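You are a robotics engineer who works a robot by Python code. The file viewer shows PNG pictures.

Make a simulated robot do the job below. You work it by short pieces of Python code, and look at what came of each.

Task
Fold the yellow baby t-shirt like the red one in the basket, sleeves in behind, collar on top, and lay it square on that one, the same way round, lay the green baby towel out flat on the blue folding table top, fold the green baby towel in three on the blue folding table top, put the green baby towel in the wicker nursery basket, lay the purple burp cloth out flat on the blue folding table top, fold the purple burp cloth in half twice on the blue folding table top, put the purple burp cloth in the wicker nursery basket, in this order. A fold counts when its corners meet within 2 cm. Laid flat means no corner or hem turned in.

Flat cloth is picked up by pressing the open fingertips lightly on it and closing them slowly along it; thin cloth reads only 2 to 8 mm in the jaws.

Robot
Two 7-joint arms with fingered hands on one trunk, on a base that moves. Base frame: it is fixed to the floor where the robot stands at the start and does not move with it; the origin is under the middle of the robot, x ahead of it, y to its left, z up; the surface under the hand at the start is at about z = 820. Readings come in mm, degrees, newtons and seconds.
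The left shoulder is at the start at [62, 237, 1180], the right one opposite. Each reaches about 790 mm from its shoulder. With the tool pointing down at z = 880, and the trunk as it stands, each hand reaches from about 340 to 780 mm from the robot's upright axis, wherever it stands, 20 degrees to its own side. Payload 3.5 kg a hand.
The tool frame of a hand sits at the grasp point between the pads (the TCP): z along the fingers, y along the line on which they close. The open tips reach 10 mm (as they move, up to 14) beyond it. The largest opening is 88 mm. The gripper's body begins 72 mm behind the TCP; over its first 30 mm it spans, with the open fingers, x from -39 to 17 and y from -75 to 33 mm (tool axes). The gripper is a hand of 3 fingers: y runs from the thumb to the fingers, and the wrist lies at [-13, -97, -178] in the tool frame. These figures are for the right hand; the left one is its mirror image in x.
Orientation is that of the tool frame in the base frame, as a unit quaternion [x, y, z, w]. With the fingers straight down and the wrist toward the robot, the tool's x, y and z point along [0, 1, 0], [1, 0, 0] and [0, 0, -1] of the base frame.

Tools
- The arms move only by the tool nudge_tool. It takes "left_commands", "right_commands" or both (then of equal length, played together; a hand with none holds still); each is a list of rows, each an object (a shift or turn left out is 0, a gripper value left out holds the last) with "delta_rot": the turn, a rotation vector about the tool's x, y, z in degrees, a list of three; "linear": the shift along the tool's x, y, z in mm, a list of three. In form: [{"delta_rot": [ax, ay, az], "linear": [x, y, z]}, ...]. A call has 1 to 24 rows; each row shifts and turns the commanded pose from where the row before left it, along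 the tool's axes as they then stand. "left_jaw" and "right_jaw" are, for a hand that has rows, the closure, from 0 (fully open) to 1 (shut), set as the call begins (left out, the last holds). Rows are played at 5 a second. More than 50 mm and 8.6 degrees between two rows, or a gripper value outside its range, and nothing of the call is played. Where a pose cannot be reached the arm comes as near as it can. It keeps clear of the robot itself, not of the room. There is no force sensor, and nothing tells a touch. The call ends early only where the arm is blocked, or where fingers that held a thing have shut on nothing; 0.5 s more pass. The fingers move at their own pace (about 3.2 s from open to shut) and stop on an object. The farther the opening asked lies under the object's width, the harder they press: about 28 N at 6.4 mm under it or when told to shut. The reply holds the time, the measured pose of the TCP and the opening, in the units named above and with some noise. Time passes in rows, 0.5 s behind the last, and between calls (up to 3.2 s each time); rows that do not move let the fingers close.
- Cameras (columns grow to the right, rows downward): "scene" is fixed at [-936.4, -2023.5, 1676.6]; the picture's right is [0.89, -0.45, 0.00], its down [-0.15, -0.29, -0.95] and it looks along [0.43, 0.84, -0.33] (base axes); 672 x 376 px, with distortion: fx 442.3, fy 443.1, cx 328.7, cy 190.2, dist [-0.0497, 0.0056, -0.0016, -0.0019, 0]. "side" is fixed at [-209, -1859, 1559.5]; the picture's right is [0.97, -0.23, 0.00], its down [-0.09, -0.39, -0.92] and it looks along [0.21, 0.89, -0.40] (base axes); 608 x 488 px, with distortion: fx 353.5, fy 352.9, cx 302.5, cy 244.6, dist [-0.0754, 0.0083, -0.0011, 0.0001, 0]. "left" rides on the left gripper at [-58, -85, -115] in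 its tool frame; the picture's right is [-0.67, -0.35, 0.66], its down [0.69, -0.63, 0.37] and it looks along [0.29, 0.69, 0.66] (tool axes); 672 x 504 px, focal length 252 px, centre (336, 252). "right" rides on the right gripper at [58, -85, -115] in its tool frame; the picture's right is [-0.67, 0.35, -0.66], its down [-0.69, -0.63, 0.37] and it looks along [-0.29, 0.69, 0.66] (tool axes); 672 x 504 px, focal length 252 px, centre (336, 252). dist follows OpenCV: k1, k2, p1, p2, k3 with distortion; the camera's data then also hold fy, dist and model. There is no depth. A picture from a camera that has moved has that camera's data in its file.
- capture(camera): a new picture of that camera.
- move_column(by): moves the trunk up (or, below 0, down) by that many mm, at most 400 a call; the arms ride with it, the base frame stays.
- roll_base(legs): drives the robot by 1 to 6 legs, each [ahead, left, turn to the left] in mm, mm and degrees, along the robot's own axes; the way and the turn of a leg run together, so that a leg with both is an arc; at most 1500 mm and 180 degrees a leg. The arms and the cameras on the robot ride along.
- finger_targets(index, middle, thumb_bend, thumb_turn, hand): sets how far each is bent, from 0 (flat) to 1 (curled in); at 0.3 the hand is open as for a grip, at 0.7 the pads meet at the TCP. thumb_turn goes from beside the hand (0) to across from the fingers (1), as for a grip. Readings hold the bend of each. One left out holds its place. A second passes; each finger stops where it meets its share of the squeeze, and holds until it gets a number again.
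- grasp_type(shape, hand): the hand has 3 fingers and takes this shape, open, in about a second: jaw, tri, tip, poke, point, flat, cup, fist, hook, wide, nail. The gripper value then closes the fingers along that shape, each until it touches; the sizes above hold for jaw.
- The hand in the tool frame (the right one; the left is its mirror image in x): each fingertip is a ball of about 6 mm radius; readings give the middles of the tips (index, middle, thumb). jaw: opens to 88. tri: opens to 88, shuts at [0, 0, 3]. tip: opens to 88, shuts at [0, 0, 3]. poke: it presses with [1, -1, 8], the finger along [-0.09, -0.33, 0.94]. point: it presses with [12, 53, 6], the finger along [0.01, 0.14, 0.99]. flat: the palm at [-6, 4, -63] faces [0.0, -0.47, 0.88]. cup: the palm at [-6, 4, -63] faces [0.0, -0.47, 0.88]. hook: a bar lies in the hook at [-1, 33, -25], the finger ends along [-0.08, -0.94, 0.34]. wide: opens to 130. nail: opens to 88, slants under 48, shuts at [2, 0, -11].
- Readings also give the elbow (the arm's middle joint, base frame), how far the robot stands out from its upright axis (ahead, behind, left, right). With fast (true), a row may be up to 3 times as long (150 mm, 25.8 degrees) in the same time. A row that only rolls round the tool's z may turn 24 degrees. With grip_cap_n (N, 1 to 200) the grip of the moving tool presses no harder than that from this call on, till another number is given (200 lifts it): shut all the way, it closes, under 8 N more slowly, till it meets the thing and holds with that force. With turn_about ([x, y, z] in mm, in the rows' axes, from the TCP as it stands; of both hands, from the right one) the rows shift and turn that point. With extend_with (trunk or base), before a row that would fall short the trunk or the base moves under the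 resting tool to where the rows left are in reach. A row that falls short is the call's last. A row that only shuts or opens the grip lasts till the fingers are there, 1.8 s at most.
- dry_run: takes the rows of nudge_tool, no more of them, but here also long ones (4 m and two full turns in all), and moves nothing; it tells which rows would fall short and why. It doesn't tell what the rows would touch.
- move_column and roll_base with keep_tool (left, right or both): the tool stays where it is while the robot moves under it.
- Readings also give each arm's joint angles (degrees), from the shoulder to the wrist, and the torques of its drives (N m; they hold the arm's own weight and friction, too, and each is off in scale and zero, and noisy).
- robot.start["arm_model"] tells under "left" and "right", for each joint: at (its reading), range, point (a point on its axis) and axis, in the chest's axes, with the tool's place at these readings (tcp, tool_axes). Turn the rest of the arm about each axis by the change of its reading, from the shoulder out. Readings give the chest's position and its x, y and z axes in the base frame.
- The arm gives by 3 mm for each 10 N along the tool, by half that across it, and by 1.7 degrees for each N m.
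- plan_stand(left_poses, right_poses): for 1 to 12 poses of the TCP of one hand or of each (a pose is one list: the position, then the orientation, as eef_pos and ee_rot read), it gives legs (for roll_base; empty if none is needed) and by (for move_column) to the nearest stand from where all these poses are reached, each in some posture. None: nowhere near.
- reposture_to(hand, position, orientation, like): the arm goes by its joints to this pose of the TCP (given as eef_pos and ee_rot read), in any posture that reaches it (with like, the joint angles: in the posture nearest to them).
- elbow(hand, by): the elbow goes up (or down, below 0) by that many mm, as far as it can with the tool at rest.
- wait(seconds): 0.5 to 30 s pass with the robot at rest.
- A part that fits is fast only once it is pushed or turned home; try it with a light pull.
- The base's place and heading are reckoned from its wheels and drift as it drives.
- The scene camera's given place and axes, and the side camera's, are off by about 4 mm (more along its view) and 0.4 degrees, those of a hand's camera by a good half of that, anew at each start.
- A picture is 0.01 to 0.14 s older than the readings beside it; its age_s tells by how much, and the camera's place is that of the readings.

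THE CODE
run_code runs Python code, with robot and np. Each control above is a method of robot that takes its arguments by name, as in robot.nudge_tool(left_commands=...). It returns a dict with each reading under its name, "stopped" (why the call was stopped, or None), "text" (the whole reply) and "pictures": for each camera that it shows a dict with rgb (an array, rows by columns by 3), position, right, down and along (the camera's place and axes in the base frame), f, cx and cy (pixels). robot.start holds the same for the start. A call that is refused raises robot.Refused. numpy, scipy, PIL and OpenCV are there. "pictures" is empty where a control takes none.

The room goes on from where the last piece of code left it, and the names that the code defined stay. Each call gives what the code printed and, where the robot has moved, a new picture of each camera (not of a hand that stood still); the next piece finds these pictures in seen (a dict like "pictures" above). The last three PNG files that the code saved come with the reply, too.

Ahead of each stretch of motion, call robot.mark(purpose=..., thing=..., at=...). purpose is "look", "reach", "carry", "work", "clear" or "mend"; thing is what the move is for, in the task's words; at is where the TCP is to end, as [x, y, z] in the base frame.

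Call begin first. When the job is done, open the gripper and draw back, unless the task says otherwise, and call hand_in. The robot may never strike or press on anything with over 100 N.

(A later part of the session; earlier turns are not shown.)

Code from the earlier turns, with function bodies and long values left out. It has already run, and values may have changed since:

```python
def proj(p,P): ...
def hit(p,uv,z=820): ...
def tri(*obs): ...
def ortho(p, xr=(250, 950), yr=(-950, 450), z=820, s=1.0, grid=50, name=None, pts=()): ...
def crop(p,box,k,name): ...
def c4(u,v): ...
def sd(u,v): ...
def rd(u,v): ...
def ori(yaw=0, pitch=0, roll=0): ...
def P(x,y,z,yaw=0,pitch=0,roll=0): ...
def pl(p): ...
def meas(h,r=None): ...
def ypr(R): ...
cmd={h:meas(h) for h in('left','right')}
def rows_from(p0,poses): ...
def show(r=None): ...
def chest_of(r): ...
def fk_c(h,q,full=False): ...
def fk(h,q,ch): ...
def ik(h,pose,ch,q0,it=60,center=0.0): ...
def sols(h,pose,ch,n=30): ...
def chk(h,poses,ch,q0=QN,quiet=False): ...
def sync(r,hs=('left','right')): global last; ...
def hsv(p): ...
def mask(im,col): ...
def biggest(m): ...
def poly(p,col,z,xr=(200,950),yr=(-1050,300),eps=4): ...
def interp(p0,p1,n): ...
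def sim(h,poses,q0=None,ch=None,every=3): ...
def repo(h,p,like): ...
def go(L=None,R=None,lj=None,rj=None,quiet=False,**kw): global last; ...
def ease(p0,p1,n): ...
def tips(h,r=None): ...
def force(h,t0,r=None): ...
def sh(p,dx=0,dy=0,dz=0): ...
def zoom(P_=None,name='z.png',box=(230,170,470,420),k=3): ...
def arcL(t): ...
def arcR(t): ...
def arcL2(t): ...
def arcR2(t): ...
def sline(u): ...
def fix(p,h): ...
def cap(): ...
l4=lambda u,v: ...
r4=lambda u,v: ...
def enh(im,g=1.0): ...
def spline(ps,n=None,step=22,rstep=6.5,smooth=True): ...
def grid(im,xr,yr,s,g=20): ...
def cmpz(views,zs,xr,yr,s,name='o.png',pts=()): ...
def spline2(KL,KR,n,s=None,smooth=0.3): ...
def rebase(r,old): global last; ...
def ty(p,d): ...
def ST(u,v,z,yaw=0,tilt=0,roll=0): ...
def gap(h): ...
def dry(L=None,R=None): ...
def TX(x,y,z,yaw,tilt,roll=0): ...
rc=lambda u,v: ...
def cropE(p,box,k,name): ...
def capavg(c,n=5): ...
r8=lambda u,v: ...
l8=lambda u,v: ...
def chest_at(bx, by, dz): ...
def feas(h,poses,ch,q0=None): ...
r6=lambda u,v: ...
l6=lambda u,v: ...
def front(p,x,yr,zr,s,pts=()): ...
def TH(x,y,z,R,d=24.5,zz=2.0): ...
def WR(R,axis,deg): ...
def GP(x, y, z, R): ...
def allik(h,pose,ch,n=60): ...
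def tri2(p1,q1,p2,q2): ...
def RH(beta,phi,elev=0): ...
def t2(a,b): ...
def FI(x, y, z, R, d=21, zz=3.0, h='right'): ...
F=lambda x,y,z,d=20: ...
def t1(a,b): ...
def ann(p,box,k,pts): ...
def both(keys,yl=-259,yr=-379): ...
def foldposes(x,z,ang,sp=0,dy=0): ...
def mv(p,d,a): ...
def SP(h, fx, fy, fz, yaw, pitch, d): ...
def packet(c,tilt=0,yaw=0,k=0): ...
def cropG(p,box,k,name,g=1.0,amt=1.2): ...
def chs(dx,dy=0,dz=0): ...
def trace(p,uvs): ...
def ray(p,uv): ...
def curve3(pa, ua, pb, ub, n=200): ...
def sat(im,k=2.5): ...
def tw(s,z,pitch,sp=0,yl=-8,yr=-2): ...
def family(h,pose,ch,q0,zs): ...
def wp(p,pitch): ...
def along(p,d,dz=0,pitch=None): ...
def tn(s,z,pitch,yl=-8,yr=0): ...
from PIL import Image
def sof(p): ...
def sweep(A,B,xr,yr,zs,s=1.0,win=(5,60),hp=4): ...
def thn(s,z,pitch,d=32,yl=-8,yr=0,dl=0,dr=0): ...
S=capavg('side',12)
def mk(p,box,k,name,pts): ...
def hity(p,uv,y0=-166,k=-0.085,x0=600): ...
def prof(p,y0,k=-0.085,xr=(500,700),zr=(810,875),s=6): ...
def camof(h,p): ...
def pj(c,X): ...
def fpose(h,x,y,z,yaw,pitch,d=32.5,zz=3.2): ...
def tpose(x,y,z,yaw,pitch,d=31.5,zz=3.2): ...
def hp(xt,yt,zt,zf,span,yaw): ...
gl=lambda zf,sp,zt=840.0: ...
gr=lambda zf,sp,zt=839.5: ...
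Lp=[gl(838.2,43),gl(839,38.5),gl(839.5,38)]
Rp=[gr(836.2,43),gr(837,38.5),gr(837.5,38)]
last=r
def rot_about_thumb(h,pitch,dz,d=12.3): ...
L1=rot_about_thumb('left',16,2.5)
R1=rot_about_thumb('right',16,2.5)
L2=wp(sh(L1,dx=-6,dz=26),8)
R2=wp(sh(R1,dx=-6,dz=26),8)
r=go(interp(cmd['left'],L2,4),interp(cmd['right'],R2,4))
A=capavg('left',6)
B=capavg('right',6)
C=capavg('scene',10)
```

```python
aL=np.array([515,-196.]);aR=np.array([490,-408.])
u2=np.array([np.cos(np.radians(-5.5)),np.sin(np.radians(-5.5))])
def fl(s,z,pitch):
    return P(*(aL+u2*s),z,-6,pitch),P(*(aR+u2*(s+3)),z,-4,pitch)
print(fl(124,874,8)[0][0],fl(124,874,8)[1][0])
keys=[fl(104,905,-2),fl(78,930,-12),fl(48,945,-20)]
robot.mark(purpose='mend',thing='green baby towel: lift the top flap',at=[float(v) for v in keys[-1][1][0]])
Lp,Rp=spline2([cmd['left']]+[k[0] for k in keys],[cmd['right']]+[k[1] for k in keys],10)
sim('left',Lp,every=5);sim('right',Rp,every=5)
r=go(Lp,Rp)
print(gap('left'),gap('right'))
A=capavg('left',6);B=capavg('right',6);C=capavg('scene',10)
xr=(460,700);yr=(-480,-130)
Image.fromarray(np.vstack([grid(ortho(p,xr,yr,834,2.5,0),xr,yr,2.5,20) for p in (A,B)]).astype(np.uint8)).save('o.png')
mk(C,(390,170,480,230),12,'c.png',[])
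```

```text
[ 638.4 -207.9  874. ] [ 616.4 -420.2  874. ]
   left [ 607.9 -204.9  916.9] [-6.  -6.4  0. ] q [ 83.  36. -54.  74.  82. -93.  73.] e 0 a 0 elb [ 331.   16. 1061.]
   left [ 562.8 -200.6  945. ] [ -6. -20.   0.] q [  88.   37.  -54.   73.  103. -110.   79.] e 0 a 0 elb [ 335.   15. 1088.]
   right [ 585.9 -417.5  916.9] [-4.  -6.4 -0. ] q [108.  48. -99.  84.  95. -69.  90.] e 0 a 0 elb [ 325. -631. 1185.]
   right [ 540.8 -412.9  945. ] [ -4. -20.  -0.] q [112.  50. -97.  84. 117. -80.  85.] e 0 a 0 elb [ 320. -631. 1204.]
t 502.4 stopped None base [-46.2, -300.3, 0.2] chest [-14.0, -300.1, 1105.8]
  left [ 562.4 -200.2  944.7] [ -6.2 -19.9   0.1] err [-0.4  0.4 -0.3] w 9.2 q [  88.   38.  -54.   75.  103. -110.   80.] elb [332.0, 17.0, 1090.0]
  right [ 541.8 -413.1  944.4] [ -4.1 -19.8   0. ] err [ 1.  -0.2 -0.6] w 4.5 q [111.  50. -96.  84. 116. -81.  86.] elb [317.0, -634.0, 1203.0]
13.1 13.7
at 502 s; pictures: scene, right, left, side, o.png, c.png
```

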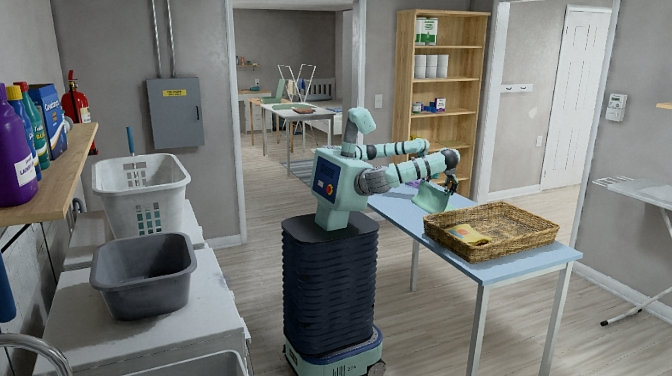

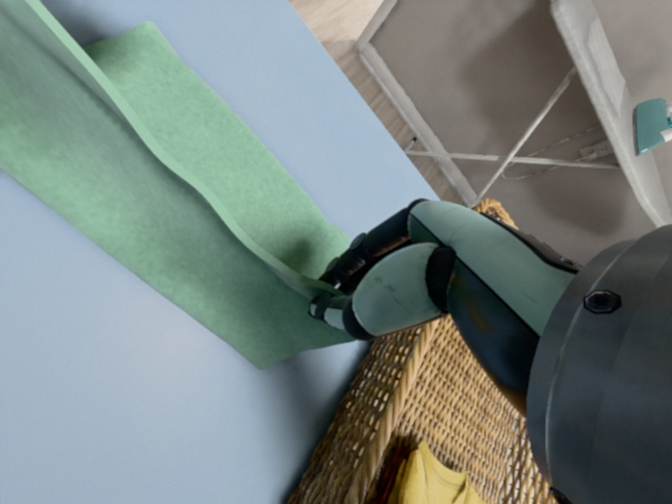

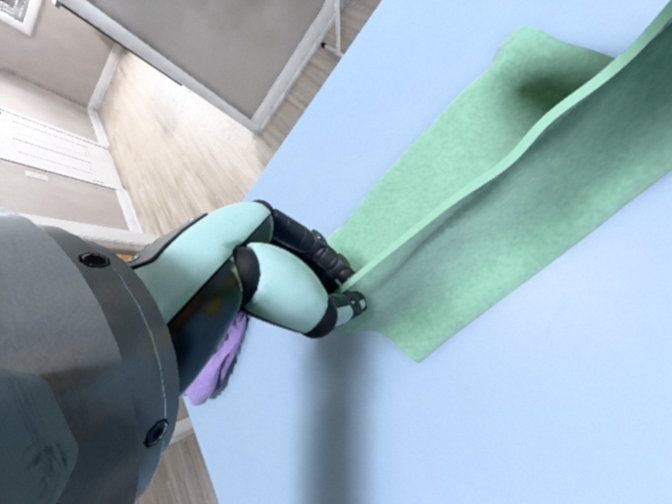

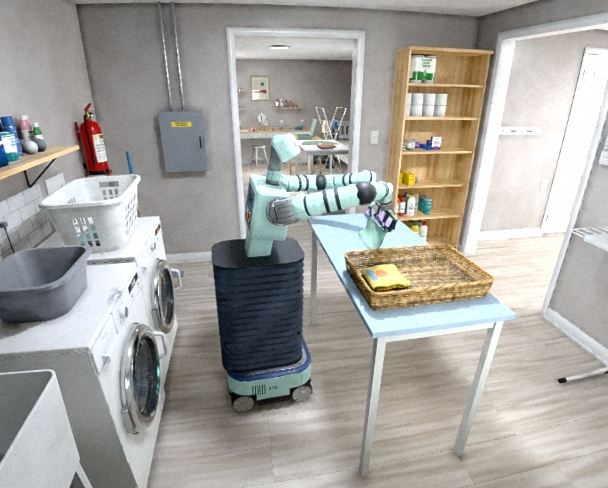

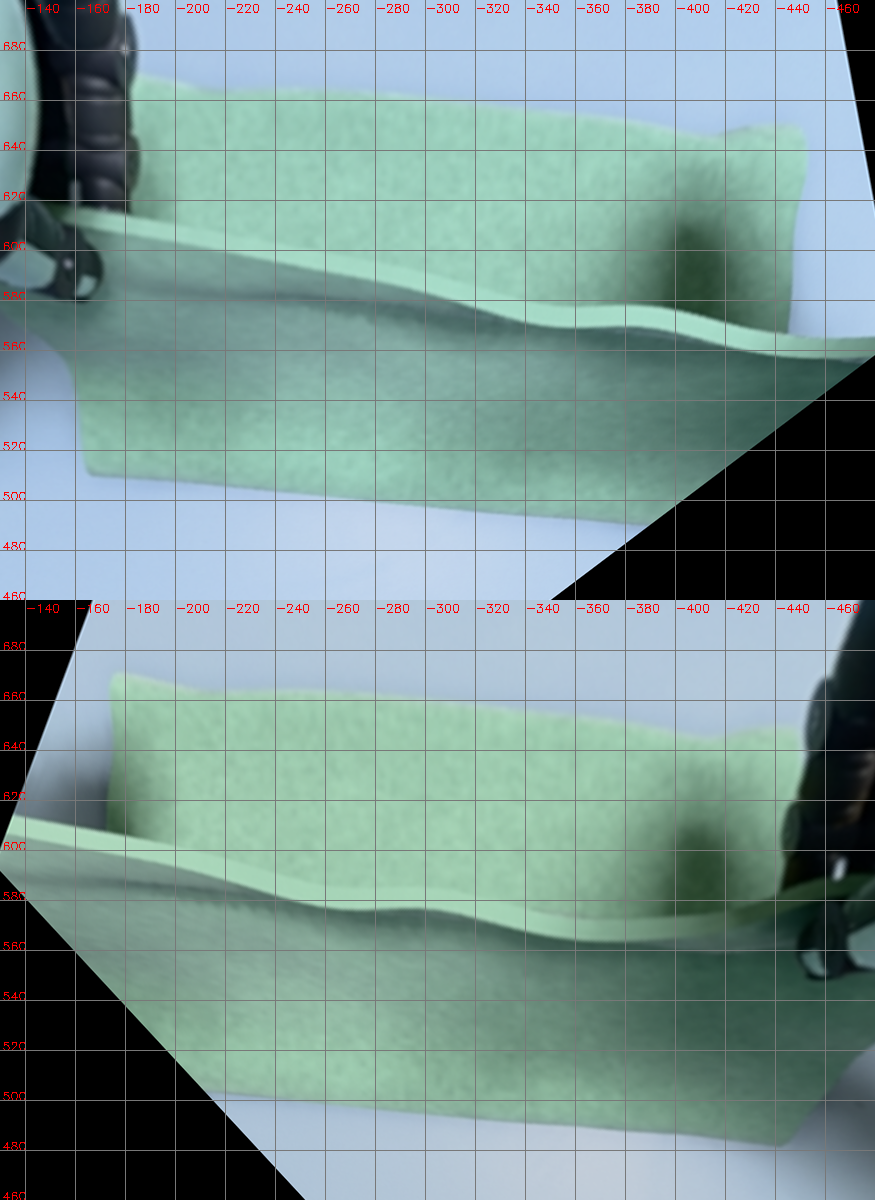

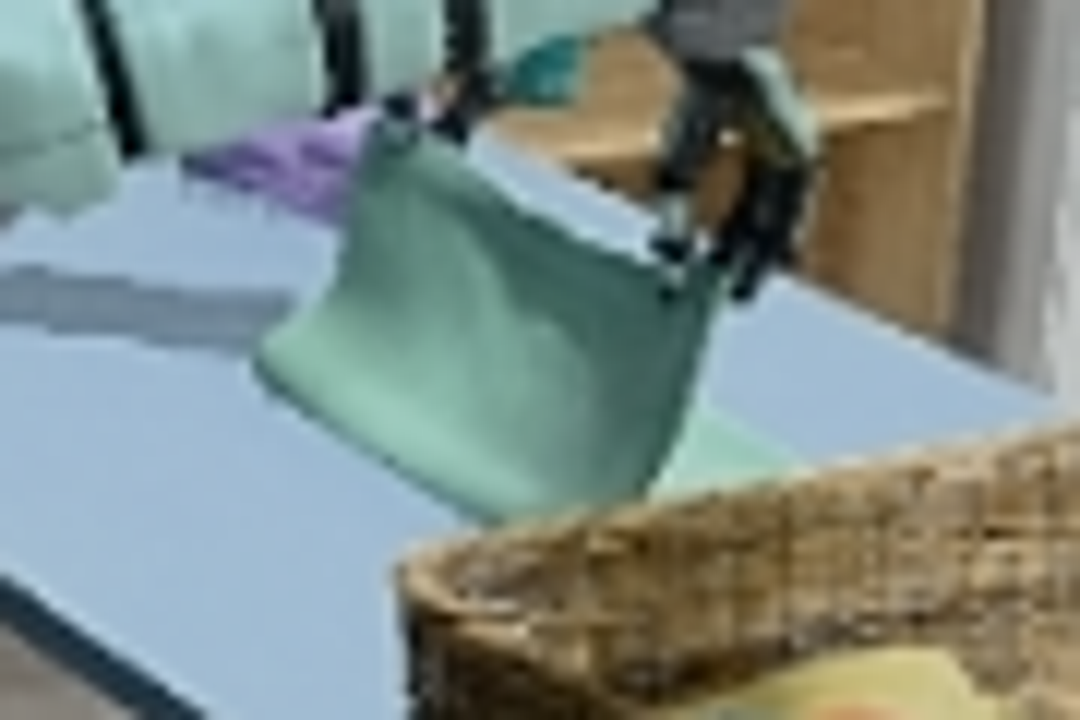

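```python
def fl(s,z,pitch,dr=7):
    return P(*(aL+u2*s),z,-6,pitch),P(*(aR+u2*(s+dr)),z,-4,pitch)
keys=[fl(72,946,-20,4),fl(97,933,-18,6),fl(120,902,-14)]
robot.mark(purpose='work',thing='green baby towel: lay the top flap',at=[625,-421,846])
Lp,Rp=spline2([cmd['left']]+[k[0] for k in keys],[cmd['right']]+[k[1] for k in keys],9)
sim('left',Lp,every=5);sim('right',Rp,every=5)
r=go(Lp,Rp)
print(gap('left'),gap('right'))
A=capavg('left',6);B=capavg('right',6);C=capavg('scene',10)
xr=(460,700);yr=(-480,-130)
Image.fromarray(np.vstack([grid(ortho(p,xr,yr,834,2.5,0),xr,yr,2.5,20) for p in (A,B)]).astype(np.uint8)).save('o.png')
mk(C,(390,170,480,230),12,'c.png',[])
```

```text
left [ 610.2 -205.2  934.1] [ -6.  -18.1   0. ] q [  90.   30.  -53.   56.   95. -103.   66.] e 0 a 0 elb [ 343.  -25. 1087.]
   left [ 634.4 -207.5  902. ] [ -6. -14.   0.] q [ 89.  27. -54.  51.  87. -92.  60.] e 0 a 0 elb [ 343.  -37. 1072.]
   right [ 591.1 -417.7  934.1] [ -4.  -18.1  -0. ] q [108.  44. -94.  69. 115. -80.  76.] e 0 a 0 elb [ 334. -608. 1178.]
   right [ 616.4 -420.2  902. ] [ -4. -14.  -0.] q [104.  41. -95.  64. 108. -73.  74.] e 0 a 0 elb [ 340. -599. 1156.]
t 505.4 stopped None base [-46.2, -300.3, 0.2] chest [-14.1, -300.3, 1106.6]
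  left [ 633.4 -206.7  901.6] [ -6.1 -14.2   0.1] err [-1.   0.8 -0.4] w 9.2 q [ 88.  28. -54.  52.  87. -93.  61.] elb [339.0, -33.0, 1074.0]
  right [ 617.3 -420.6  901.9] [ -4.2 -14.   -0.2] err [ 0.9 -0.4 -0.1] w 4.5 q [105.  41. -96.  65. 108. -73.  74.] elb [337.0, -600.0, 1160.0]
13.1 12.3
at 505 s; pictures: scene, right, left, side, o.png, c.png
```

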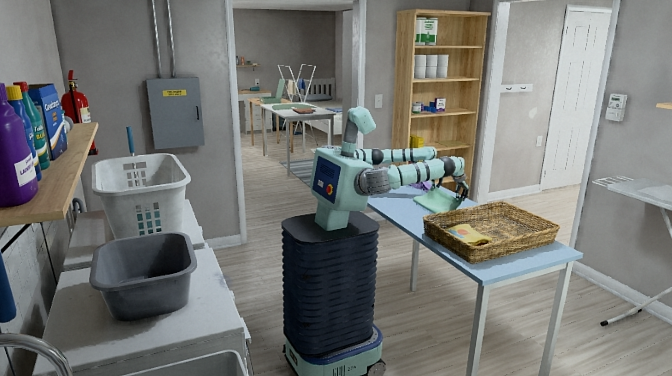

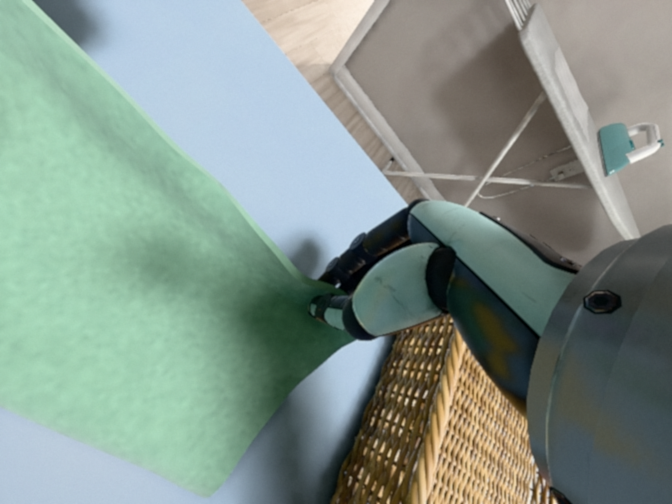

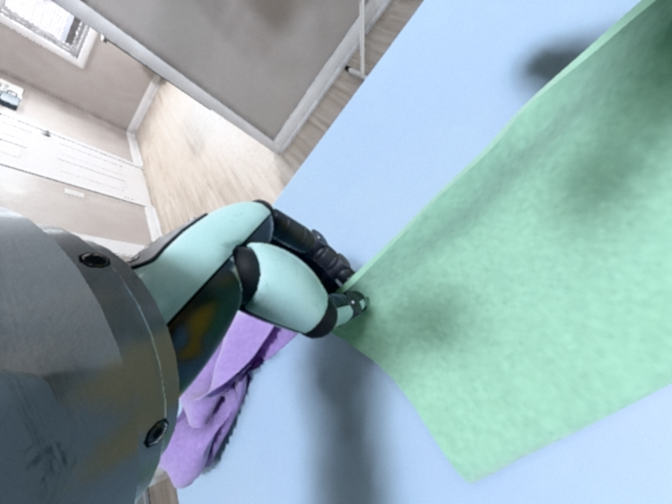

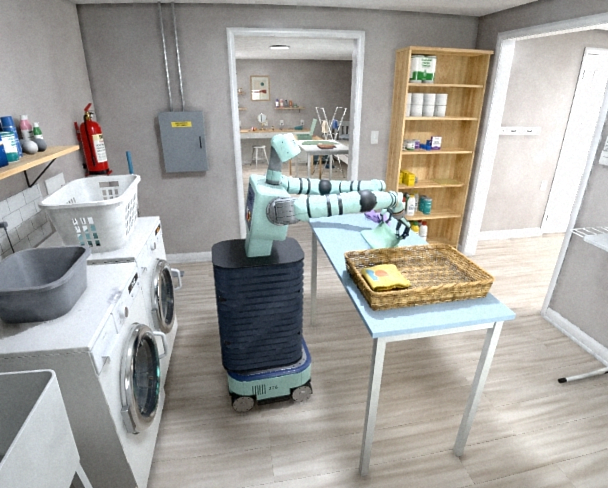

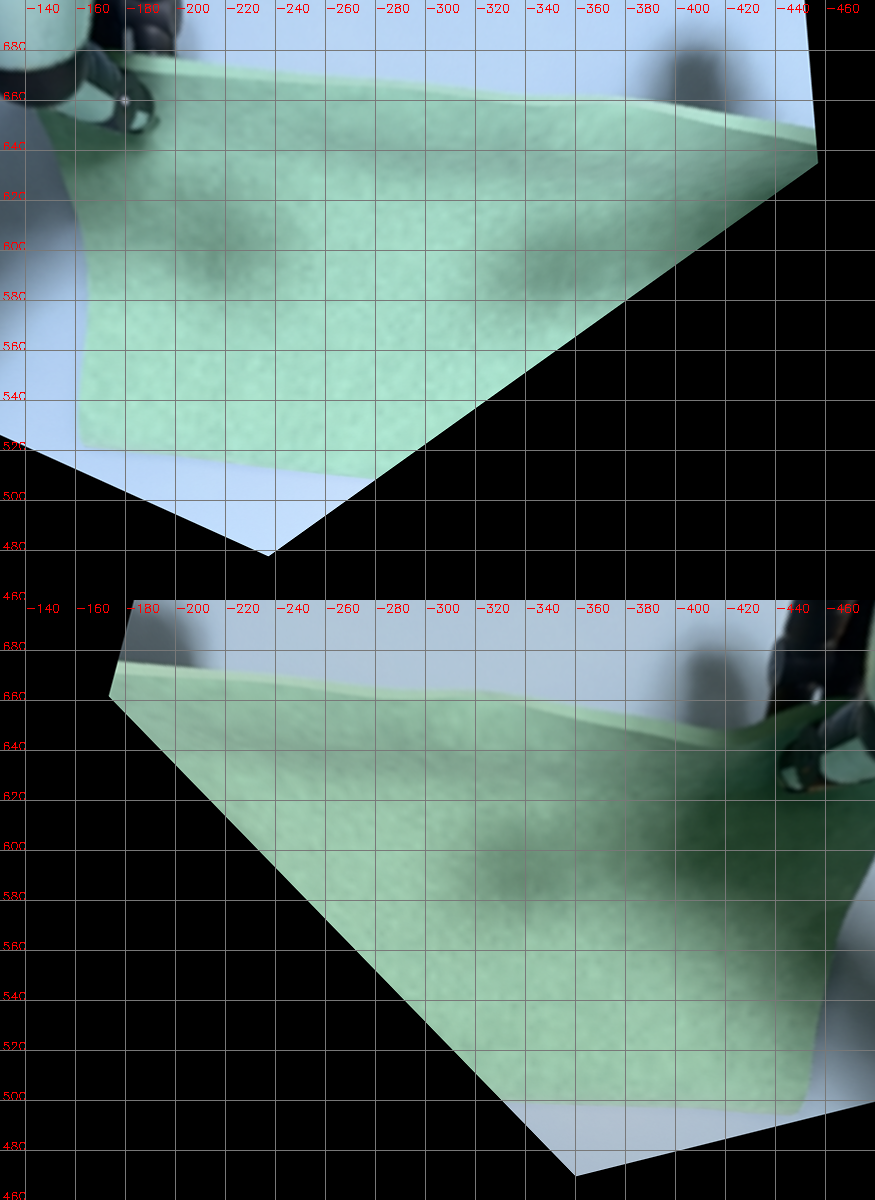

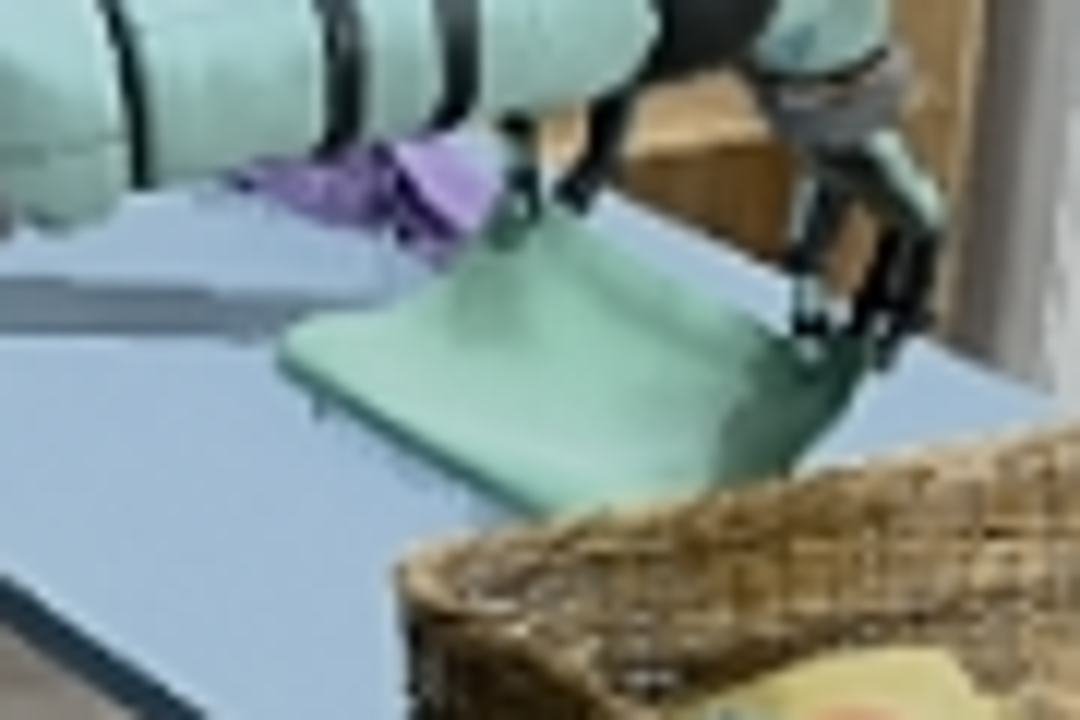

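```python
keys=[fl(126,878,-12),fl(128.5,852,-10)]
Lp,Rp=spline2([cmd['left']]+[k[0] for k in keys],[cmd['right']]+[k[1] for k in keys],6)
r=go(Lp,Rp,quiet=True)
print(tips('left'),tips('right'))
robot.mark(purpose='clear',thing='green baby towel',at=[600,-420,900])
keys=[fl(136,853,-6),fl(144,855,-2),fl(146,858,0)]
Lp,Rp=spline2([cmd['left']]+[k[0] for k in keys],[cmd['right']]+[k[1] for k in keys],7)
keys=[fl(146,858,0),fl(140,882,0),fl(100,905,-4)]
L2,R2=spline2([k[0] for k in keys],[k[1] for k in keys],6)
r=go(Lp+L2,Rp+R2,lj=0.5,rj=0.5)
A=capavg('left',6);B=capavg('right',6);C=capavg('scene',10)
xr=(460,700);yr=(-480,-130)
Image.fromarray(np.vstack([grid(ortho(p,xr,yr,838,2.5,0),xr,yr,2.5,20) for p in (A,B)]).astype(np.uint8)).save('o.png')
mk(C,(390,170,480,230),12,'c.png',[])
```

```text
[[ 648.9 -213.3  849. ]
 [ 649.8 -199.6  849.2]
 [ 636.4 -208.1  852.4]] [[ 632.6 -417.6  847.3]
 [ 630.7 -430.6  848.8]
 [ 619.9 -419.3  850.3]]
t 510.8 stopped None base [-46.2, -300.3, 0.2] chest [-14.7, -300.2, 1107.2]
  left [ 613.1 -205.1  904.8] [-6.  -3.7  0.1] err [-1.4  0.5 -0.2] w 43.0 q [ 82.  37. -56.  76.  78. -88.  73.] elb [326.0, 22.0, 1061.0]
  right [ 596.6 -417.7  905. ] [-4.2 -4.1  0. ] err [0.1 0.6 0. ] w 43.0 q [ 108.   47. -100.   84.   91.  -66.   92.] elb [325.0, -628.0, 1182.0]
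at 511 s; pictures: scene, right, left, side, o.png, c.png
```

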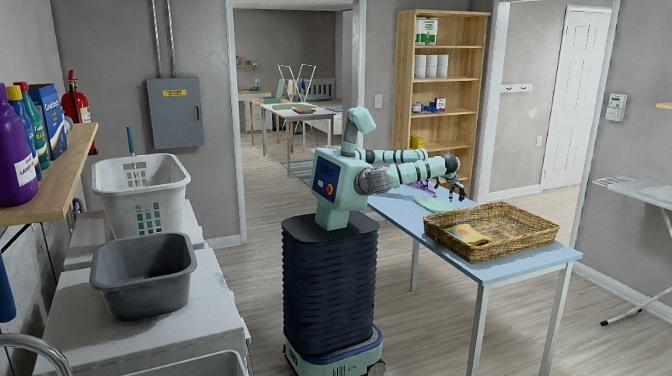

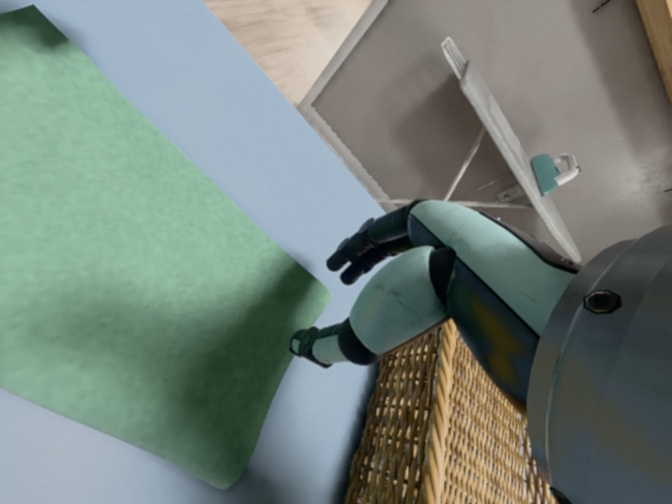

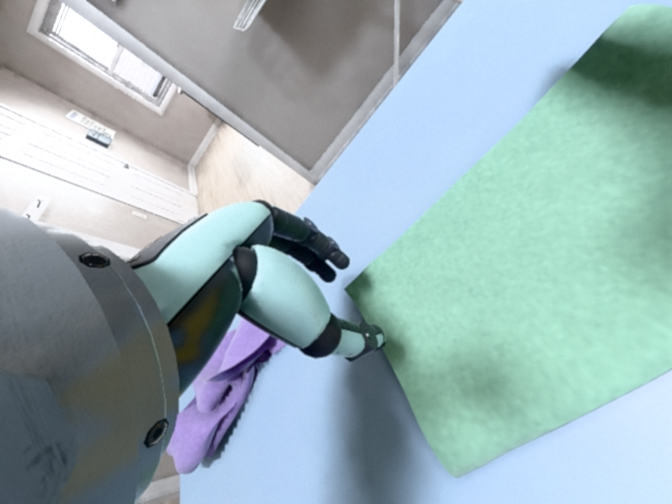

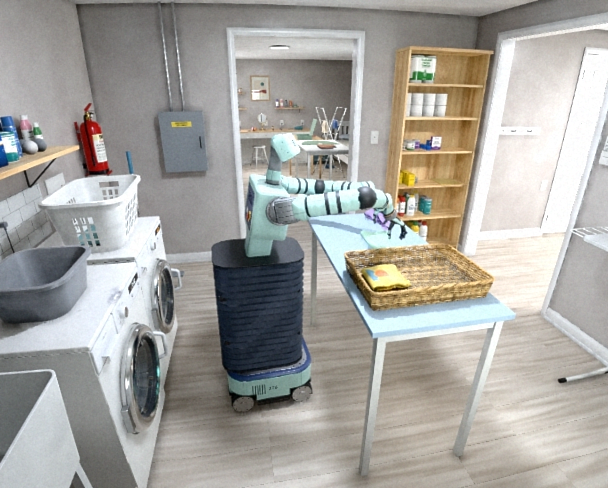

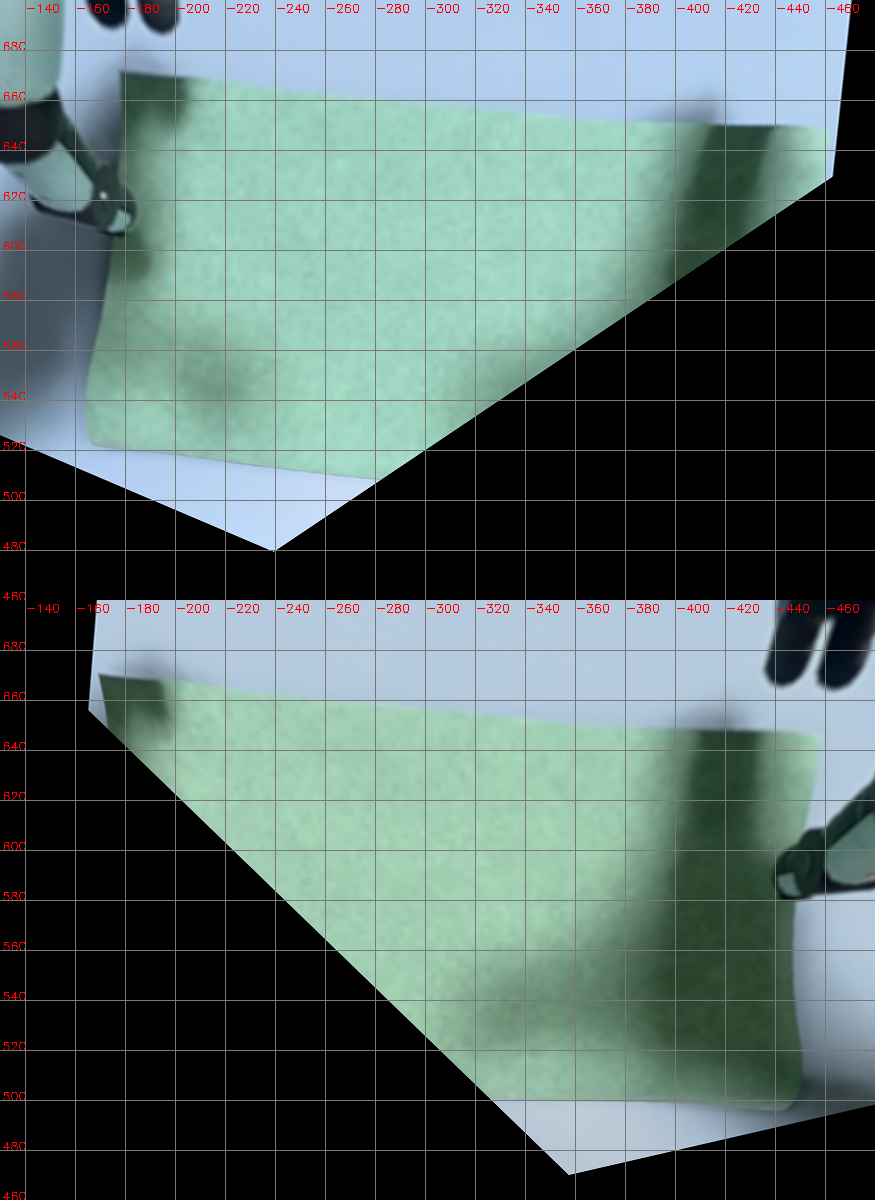

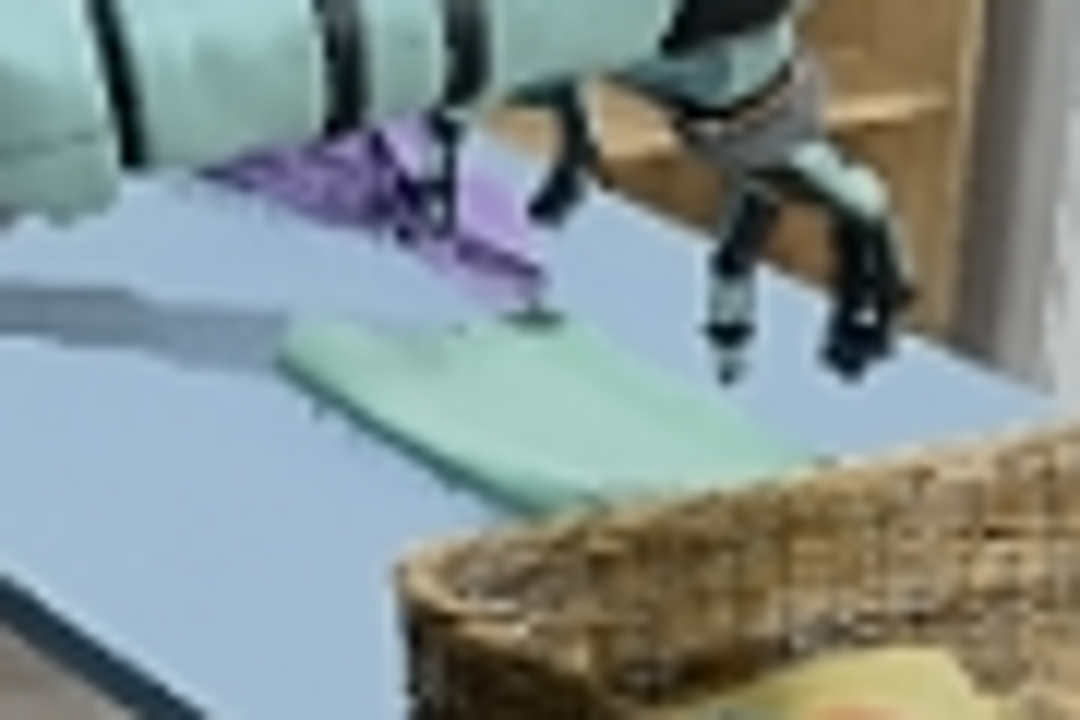

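```python
robot.mark(purpose='look',thing='green baby towel: do the corners meet',at=[585,-605,930])
KL=[cmd['left'],P(612,-178,903,-22,6),P(610,-150,896,-40,16),P(608,-126,886,-55,24)]
KR=[cmd['right'],P(592,-470,934,6,-2),P(588,-545,942,18,0),P(583,-605,930,30,2)]
Lp,Rp=spline2(KL,KR,11)
r=go(Lp,Rp)
A=capavg('left',10);B=capavg('right',12)
print([hit(B,uv,824) for uv in [(80,166),(140,171),(240,178)]])
cropG(B,(0,110,300,210),4,'b.png',g=0.7);cropG(A,(340,210,600,320),4,'a.png',g=0.7)
Image.fromarray(np.vstack([prof(A,-173,-0.1,xr=(485,685)),prof(B,-447,-0.05,xr=(485,685))])).save('p.png')
```

```text
t 513.4 stopped None base [-46.2, -300.3, 0.2] chest [-14.6, -300.5, 1105.7]
  left [ 607.  -125.5  885.8] [-55.2  24.1  -0. ] err [-1.   0.5 -0.2] w 43.0 q [ 58.  50. -35.  76. 114. -53. -29.] elb [253.0, 116.0, 990.0]
  right [ 582.8 -605.6  929.8] [30.1  1.9 -0.1] err [-0.2 -0.6 -0.2] w 43.0 q [ 91.  78. -86.  86. 116. -46.   7.] elb [231.0, -768.0, 1160.0]
[array([ 512.9, -445.3,  824. ]), array([ 548.4, -447.1,  824. ]), array([ 639.1, -450.1,  824. ])]
at 513 s; pictures: scene, right, left, side, b.png, a.png, p.png
```

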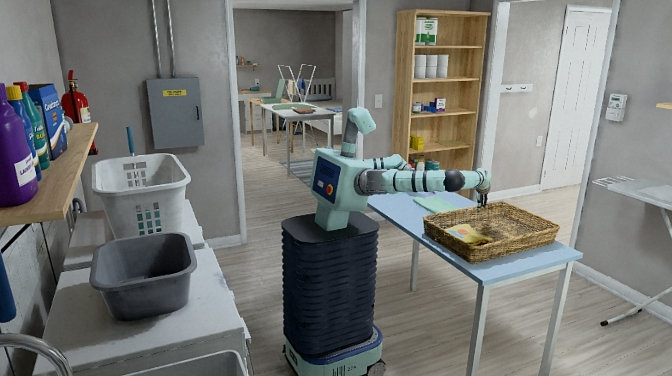

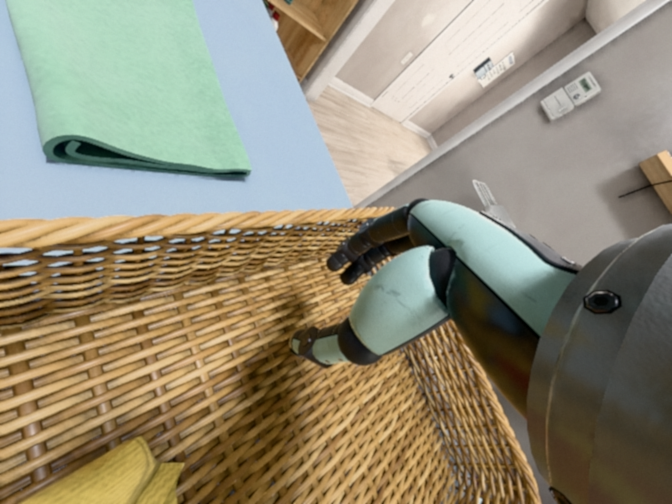

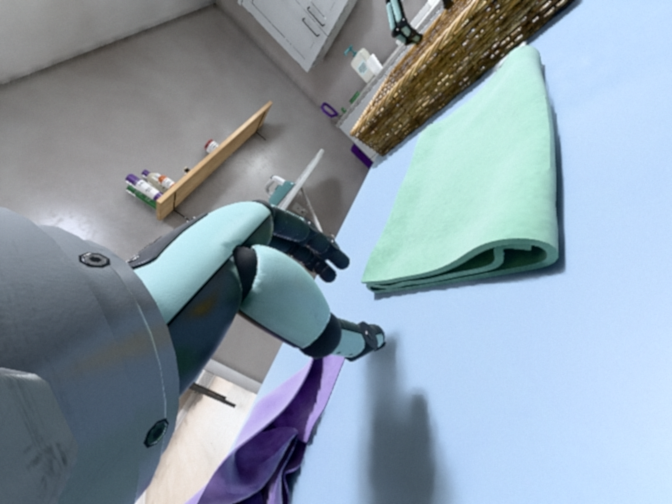

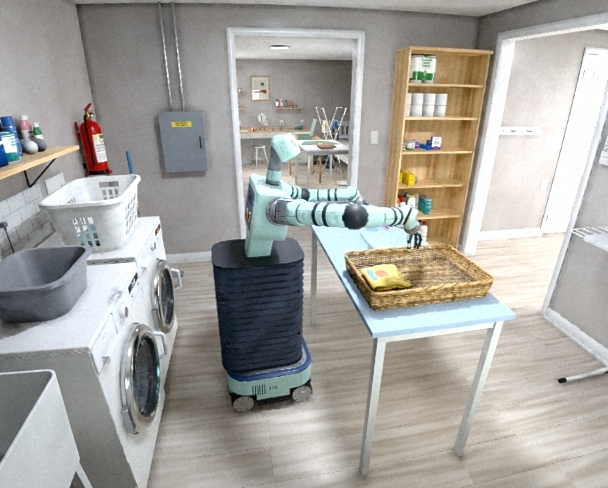

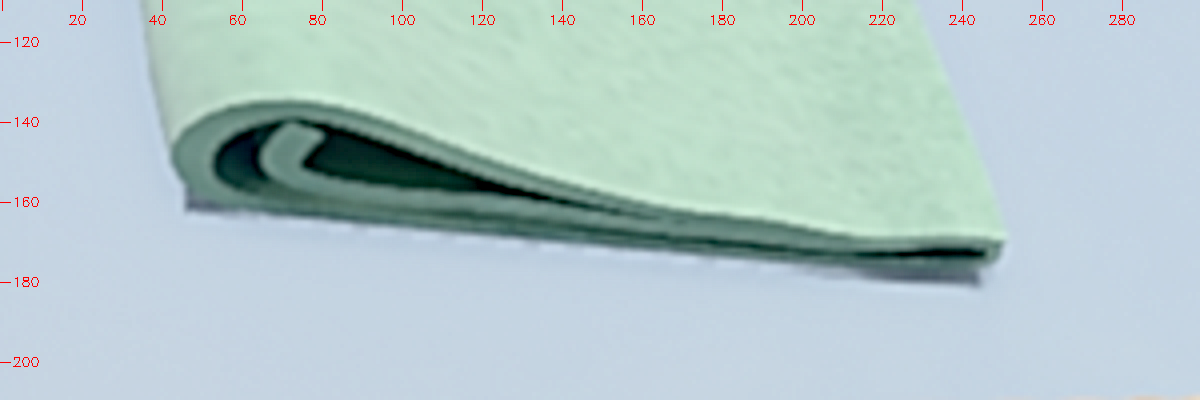

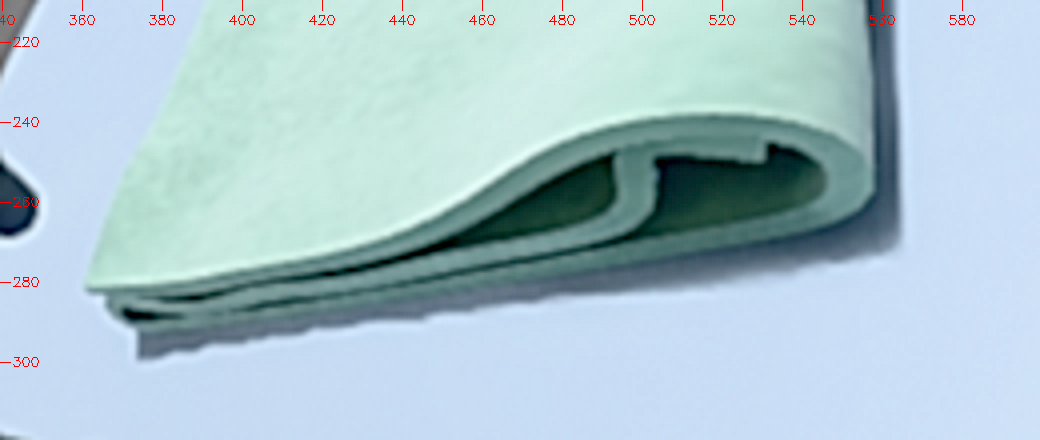

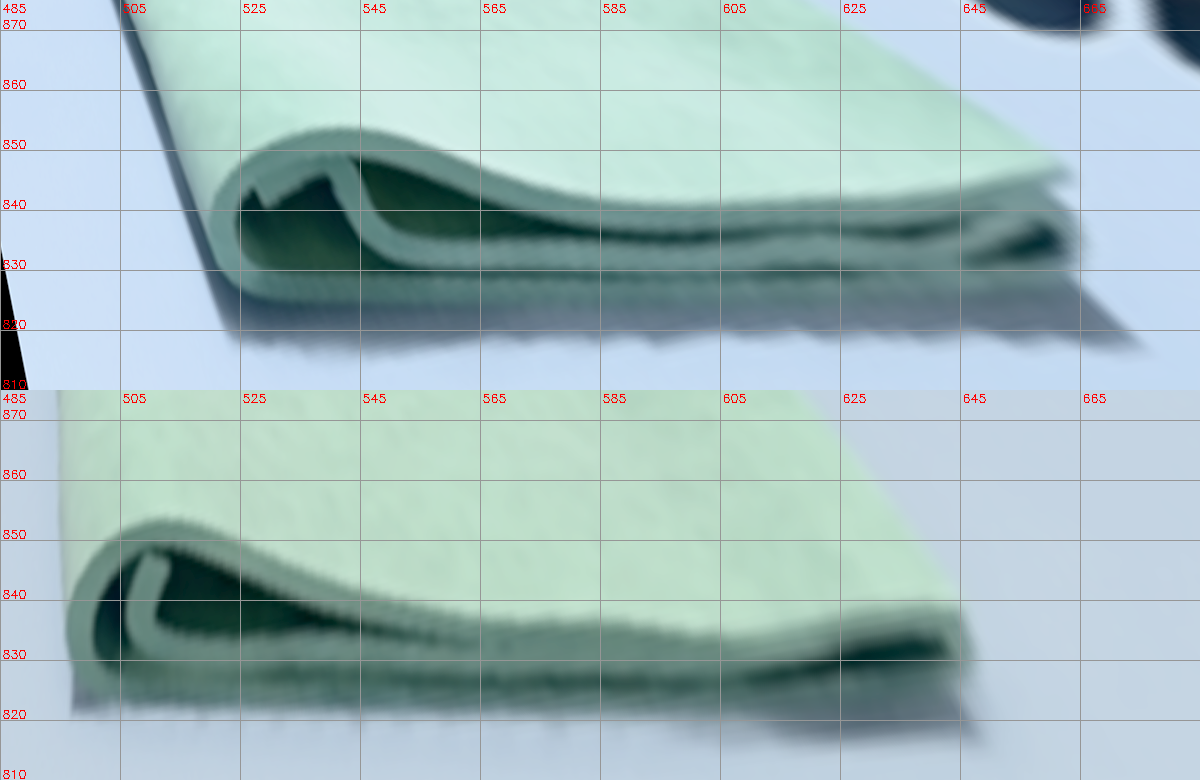

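```python
print('base corners',[hit(S,uv,z) for uv,z in [((243,412),0),((301,403),0)]])
robot.mark(purpose='reach',thing='green baby towel (folded)',at=[634,-416,870])
KL=[cmd['left'],P(603,-152,896,-38,14),P(597,-185,892,-20,2),P(590,-213,872,-6,-12)]
KR=[cmd['right'],P(580,-545,942,18,0),P(576,-465,926,5,-5),P(573,-416,872,-4,-12)]
Lp,Rp=spline2(KL,KR,12)
r=go(Lp,Rp,lj=0.55,rj=0.55,quiet=True)
r=robot.roll_base(legs=[[60,0,0]]);last=r;sync(r);show(r)
A=capavg('left',6);B=capavg('right',6)
xr=(560,720);yr=(-480,-130)
Image.fromarray(np.vstack([grid(ortho(p,xr,yr,843,3,0),xr,yr,3,10) for p in (A,B)]).astype(np.uint8)).save('o.png')
print(tips('left'),tips('right'))
```

```text
base corners [array([-209.9, -496.8,    0. ]), array([ 104.5, -507.1,    0. ])]
t 517.8 stopped None base [17.3, -299.8, 0.1] chest [48.7, -300.0, 1106.6]
  left [ 651.3 -213.2  872. ] [ -6.1 -11.8   0.3] err [0. 0. 0.] w 39.8 q [ 84.  36. -62.  74.  86. -90.  74.] elb [392.0, 14.0, 1062.0]
  right [ 635.3 -416.   872.2] [ -4.1 -11.8  -0.2] err [0. 0. 0.] w 39.5 q [ 107.   46. -103.   83.   98.  -66.   88.] elb [391.0, -623.0, 1173.0]
[[ 675.2 -220.7  863.5]
 [ 677.  -207.4  863.3]
 [ 624.3 -210.1  874.8]] [[ 661.1 -412.7  863.2]
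 [ 659.6 -426.4  863.1]
 [ 609.7 -414.3  874. ]]
at 518 s; pictures: scene, right, left, side, o.png
```

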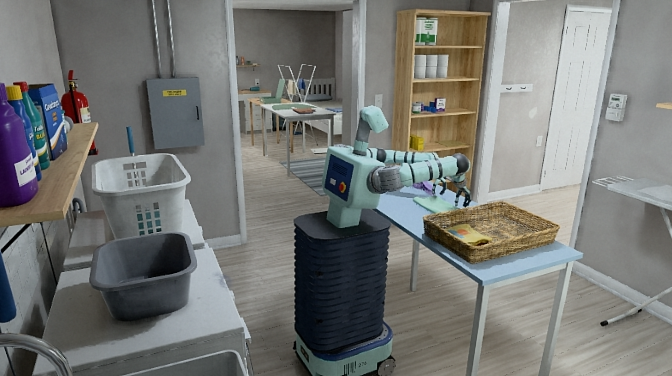

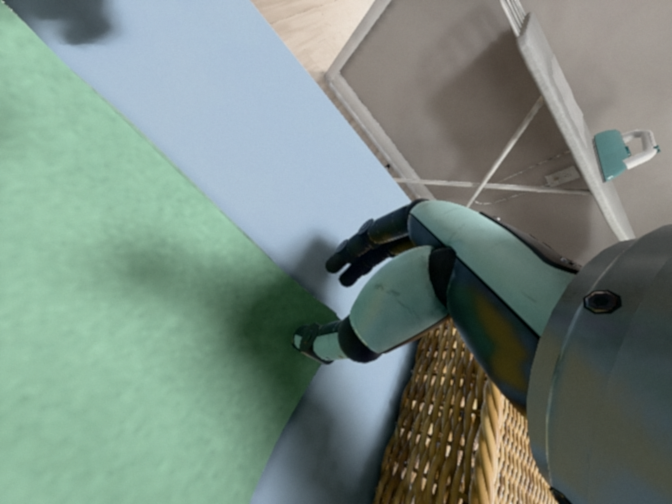

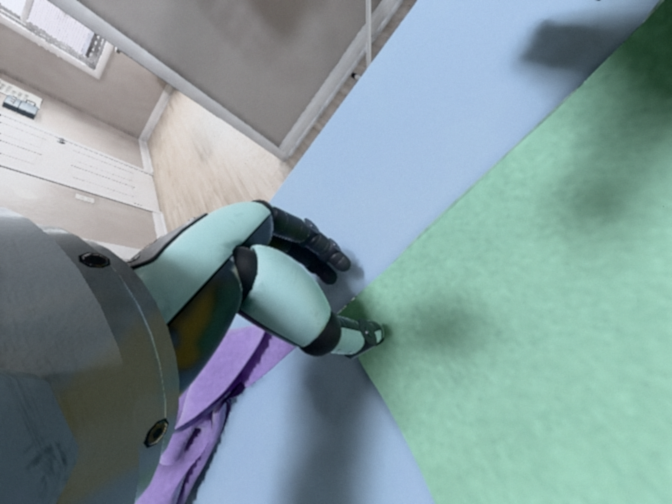

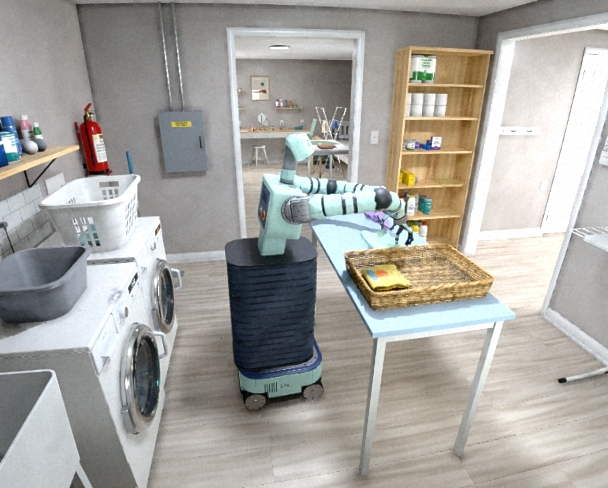

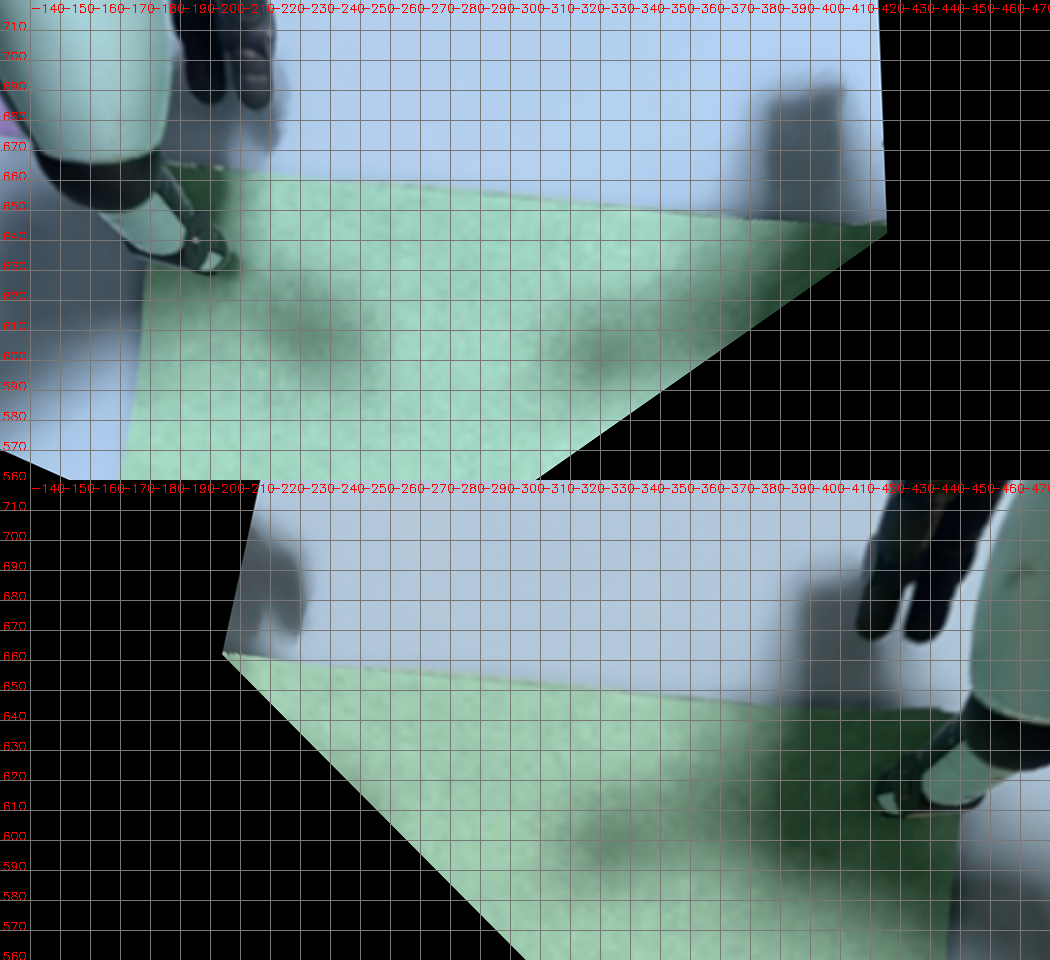

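```python
gl=lambda zf,sp,zt=840.0: hp(627,-211,zt,zf,sp,-6)
gr=lambda zf,sp,zt=839.8: hp(607,-414,zt,zf,sp,-4)
sch=[(826,49,840),(826,44,840),(826,38.5,840),(826.2,33,840.3),(827.5,28,840.7),(830,24,841),(833,22,841.5),(834,22,842),(834,22,842)]
La=interp(cmd['left'],gl(826.0,53),4);Ra=interp(cmd['right'],gr(826.0,53),4)
Lb=[gl(*s) for s in sch];Rb=[gr(*s) for s in sch]
sim('left',La+Lb,every=4);sim('right',Ra+Rb,every=4)
r=go(La,Ra,quiet=True)
print(tips('left'),tips('right'))
r=go(Lb,Rb,lj=1,rj=1,quiet=True,grip_cap_n=16)
print(gap('left'),gap('right'),tips('left'),tips('right'))
robot.mark(purpose='carry',thing='green baby towel to the wicker nursery basket',at=[690,-725,848])
L2=wp(sh(cmd['left'],dx=-12,dz=45),-18);R2=wp(sh(cmd['right'],dx=-12,dz=45),-18)
r=go(interp(cmd['left'],L2,5),interp(cmd['right'],R2,5))
print(gap('left'),gap('right'))
A=capavg('left',6);B=capavg('right',6);C=capavg('scene',10)
cropG(A,(250,200,470,420),3,'a.png',g=0.7);cropG(B,(210,200,430,420),3,'b.png',g=0.6);mk(C,(390,170,480,230),12,'c.png',[])
```

```text
left [ 653.1 -213.7  835.6] [ -6.  -14.3   0. ] q [ 82.  32. -63.  67.  85. -86.  70.] e 0 a 0 elb [ 395.   -0. 1043.]
   left [ 642.9 -212.7  835.7] [ -6.  -23.6  -0. ] q [ 84.  29. -62.  58.  95. -94.  66.] e 0 a 0 elb [ 400.  -22. 1049.]
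   left [ 638.1 -212.2  840.5] [ -6.  -18.8  -0. ] q [ 83.  33. -63.  67.  91. -91.  71.] e 0 a 0 elb [ 396.    0. 1048.]
   left [ 638.1 -212.2  840.5] [ -6.  -18.8  -0. ] q [ 83.  33. -63.  67.  91. -91.  71.] e 0 a 0 elb [ 396.    0. 1048.]
   right [ 633.2 -415.8  835.5] [ -4.  -14.1   0. ] q [ 102.   43. -103.   78.   98.  -63.   86.] e 0 a 0 elb [ 399. -615. 1147.]
   right [ 623.  -415.1  835.7] [ -4.  -23.6  -0. ] q [ 101.   41. -100.   71.  113.  -70.   76.] e 0 a 0 elb [ 403. -605. 1139.]
   right [ 618.1 -414.8  840.5] [ -4.  -18.8   0. ] q [ 103.   43. -102.   78.  105.  -66.   83.] e 0 a 0 elb [ 399. -615. 1151.]
   right [ 618.1 -414.8  840.5] [ -4.  -18.8   0. ] q [ 103.   43. -102.   78.  105.  -66.   83.] e 0 a 0 elb [ 399. -615. 1151.]
[[ 675.7 -221.1  827.4]
 [ 678.  -207.7  826.1]
 [ 625.8 -210.4  839.8]] [[ 657.4 -412.3  827.3]
 [ 657.3 -426.3  825.9]
 [ 606.7 -414.2  840.1]]
15.7 15.6 [[ 638.1 -217.1  836.3]
 [ 638.8 -203.8  836.2]
 [ 623.4 -210.4  841.1]] [[ 620.2 -410.1  835.3]
 [ 618.9 -424.7  835.1]
 [ 605.  -414.9  840.6]]
t 522.6 stopped None base [17.1, -299.8, 0.1] chest [48.3, -300.0, 1105.5]
  left [ 626.1 -212.7  885. ] [ -6.3 -18.   -0.3] err [ 0.  -0.5 -0.5] w 0.0 q [ 85.  38. -61.  76.  96. -98.  77.] elb [392.0, 17.0, 1070.0]
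  right [ 605.6 -414.7  885. ] [ -4.1 -18.2  -0.2] err [-0.5  0.1 -0.5] w 0.0 q [ 109.   48. -102.   86.  108.  -70.   87.] elb [386.0, -629.0, 1185.0]
15.6 15.2
at 523 s; pictures: scene, right, left, side, a.png, b.png, c.png
```

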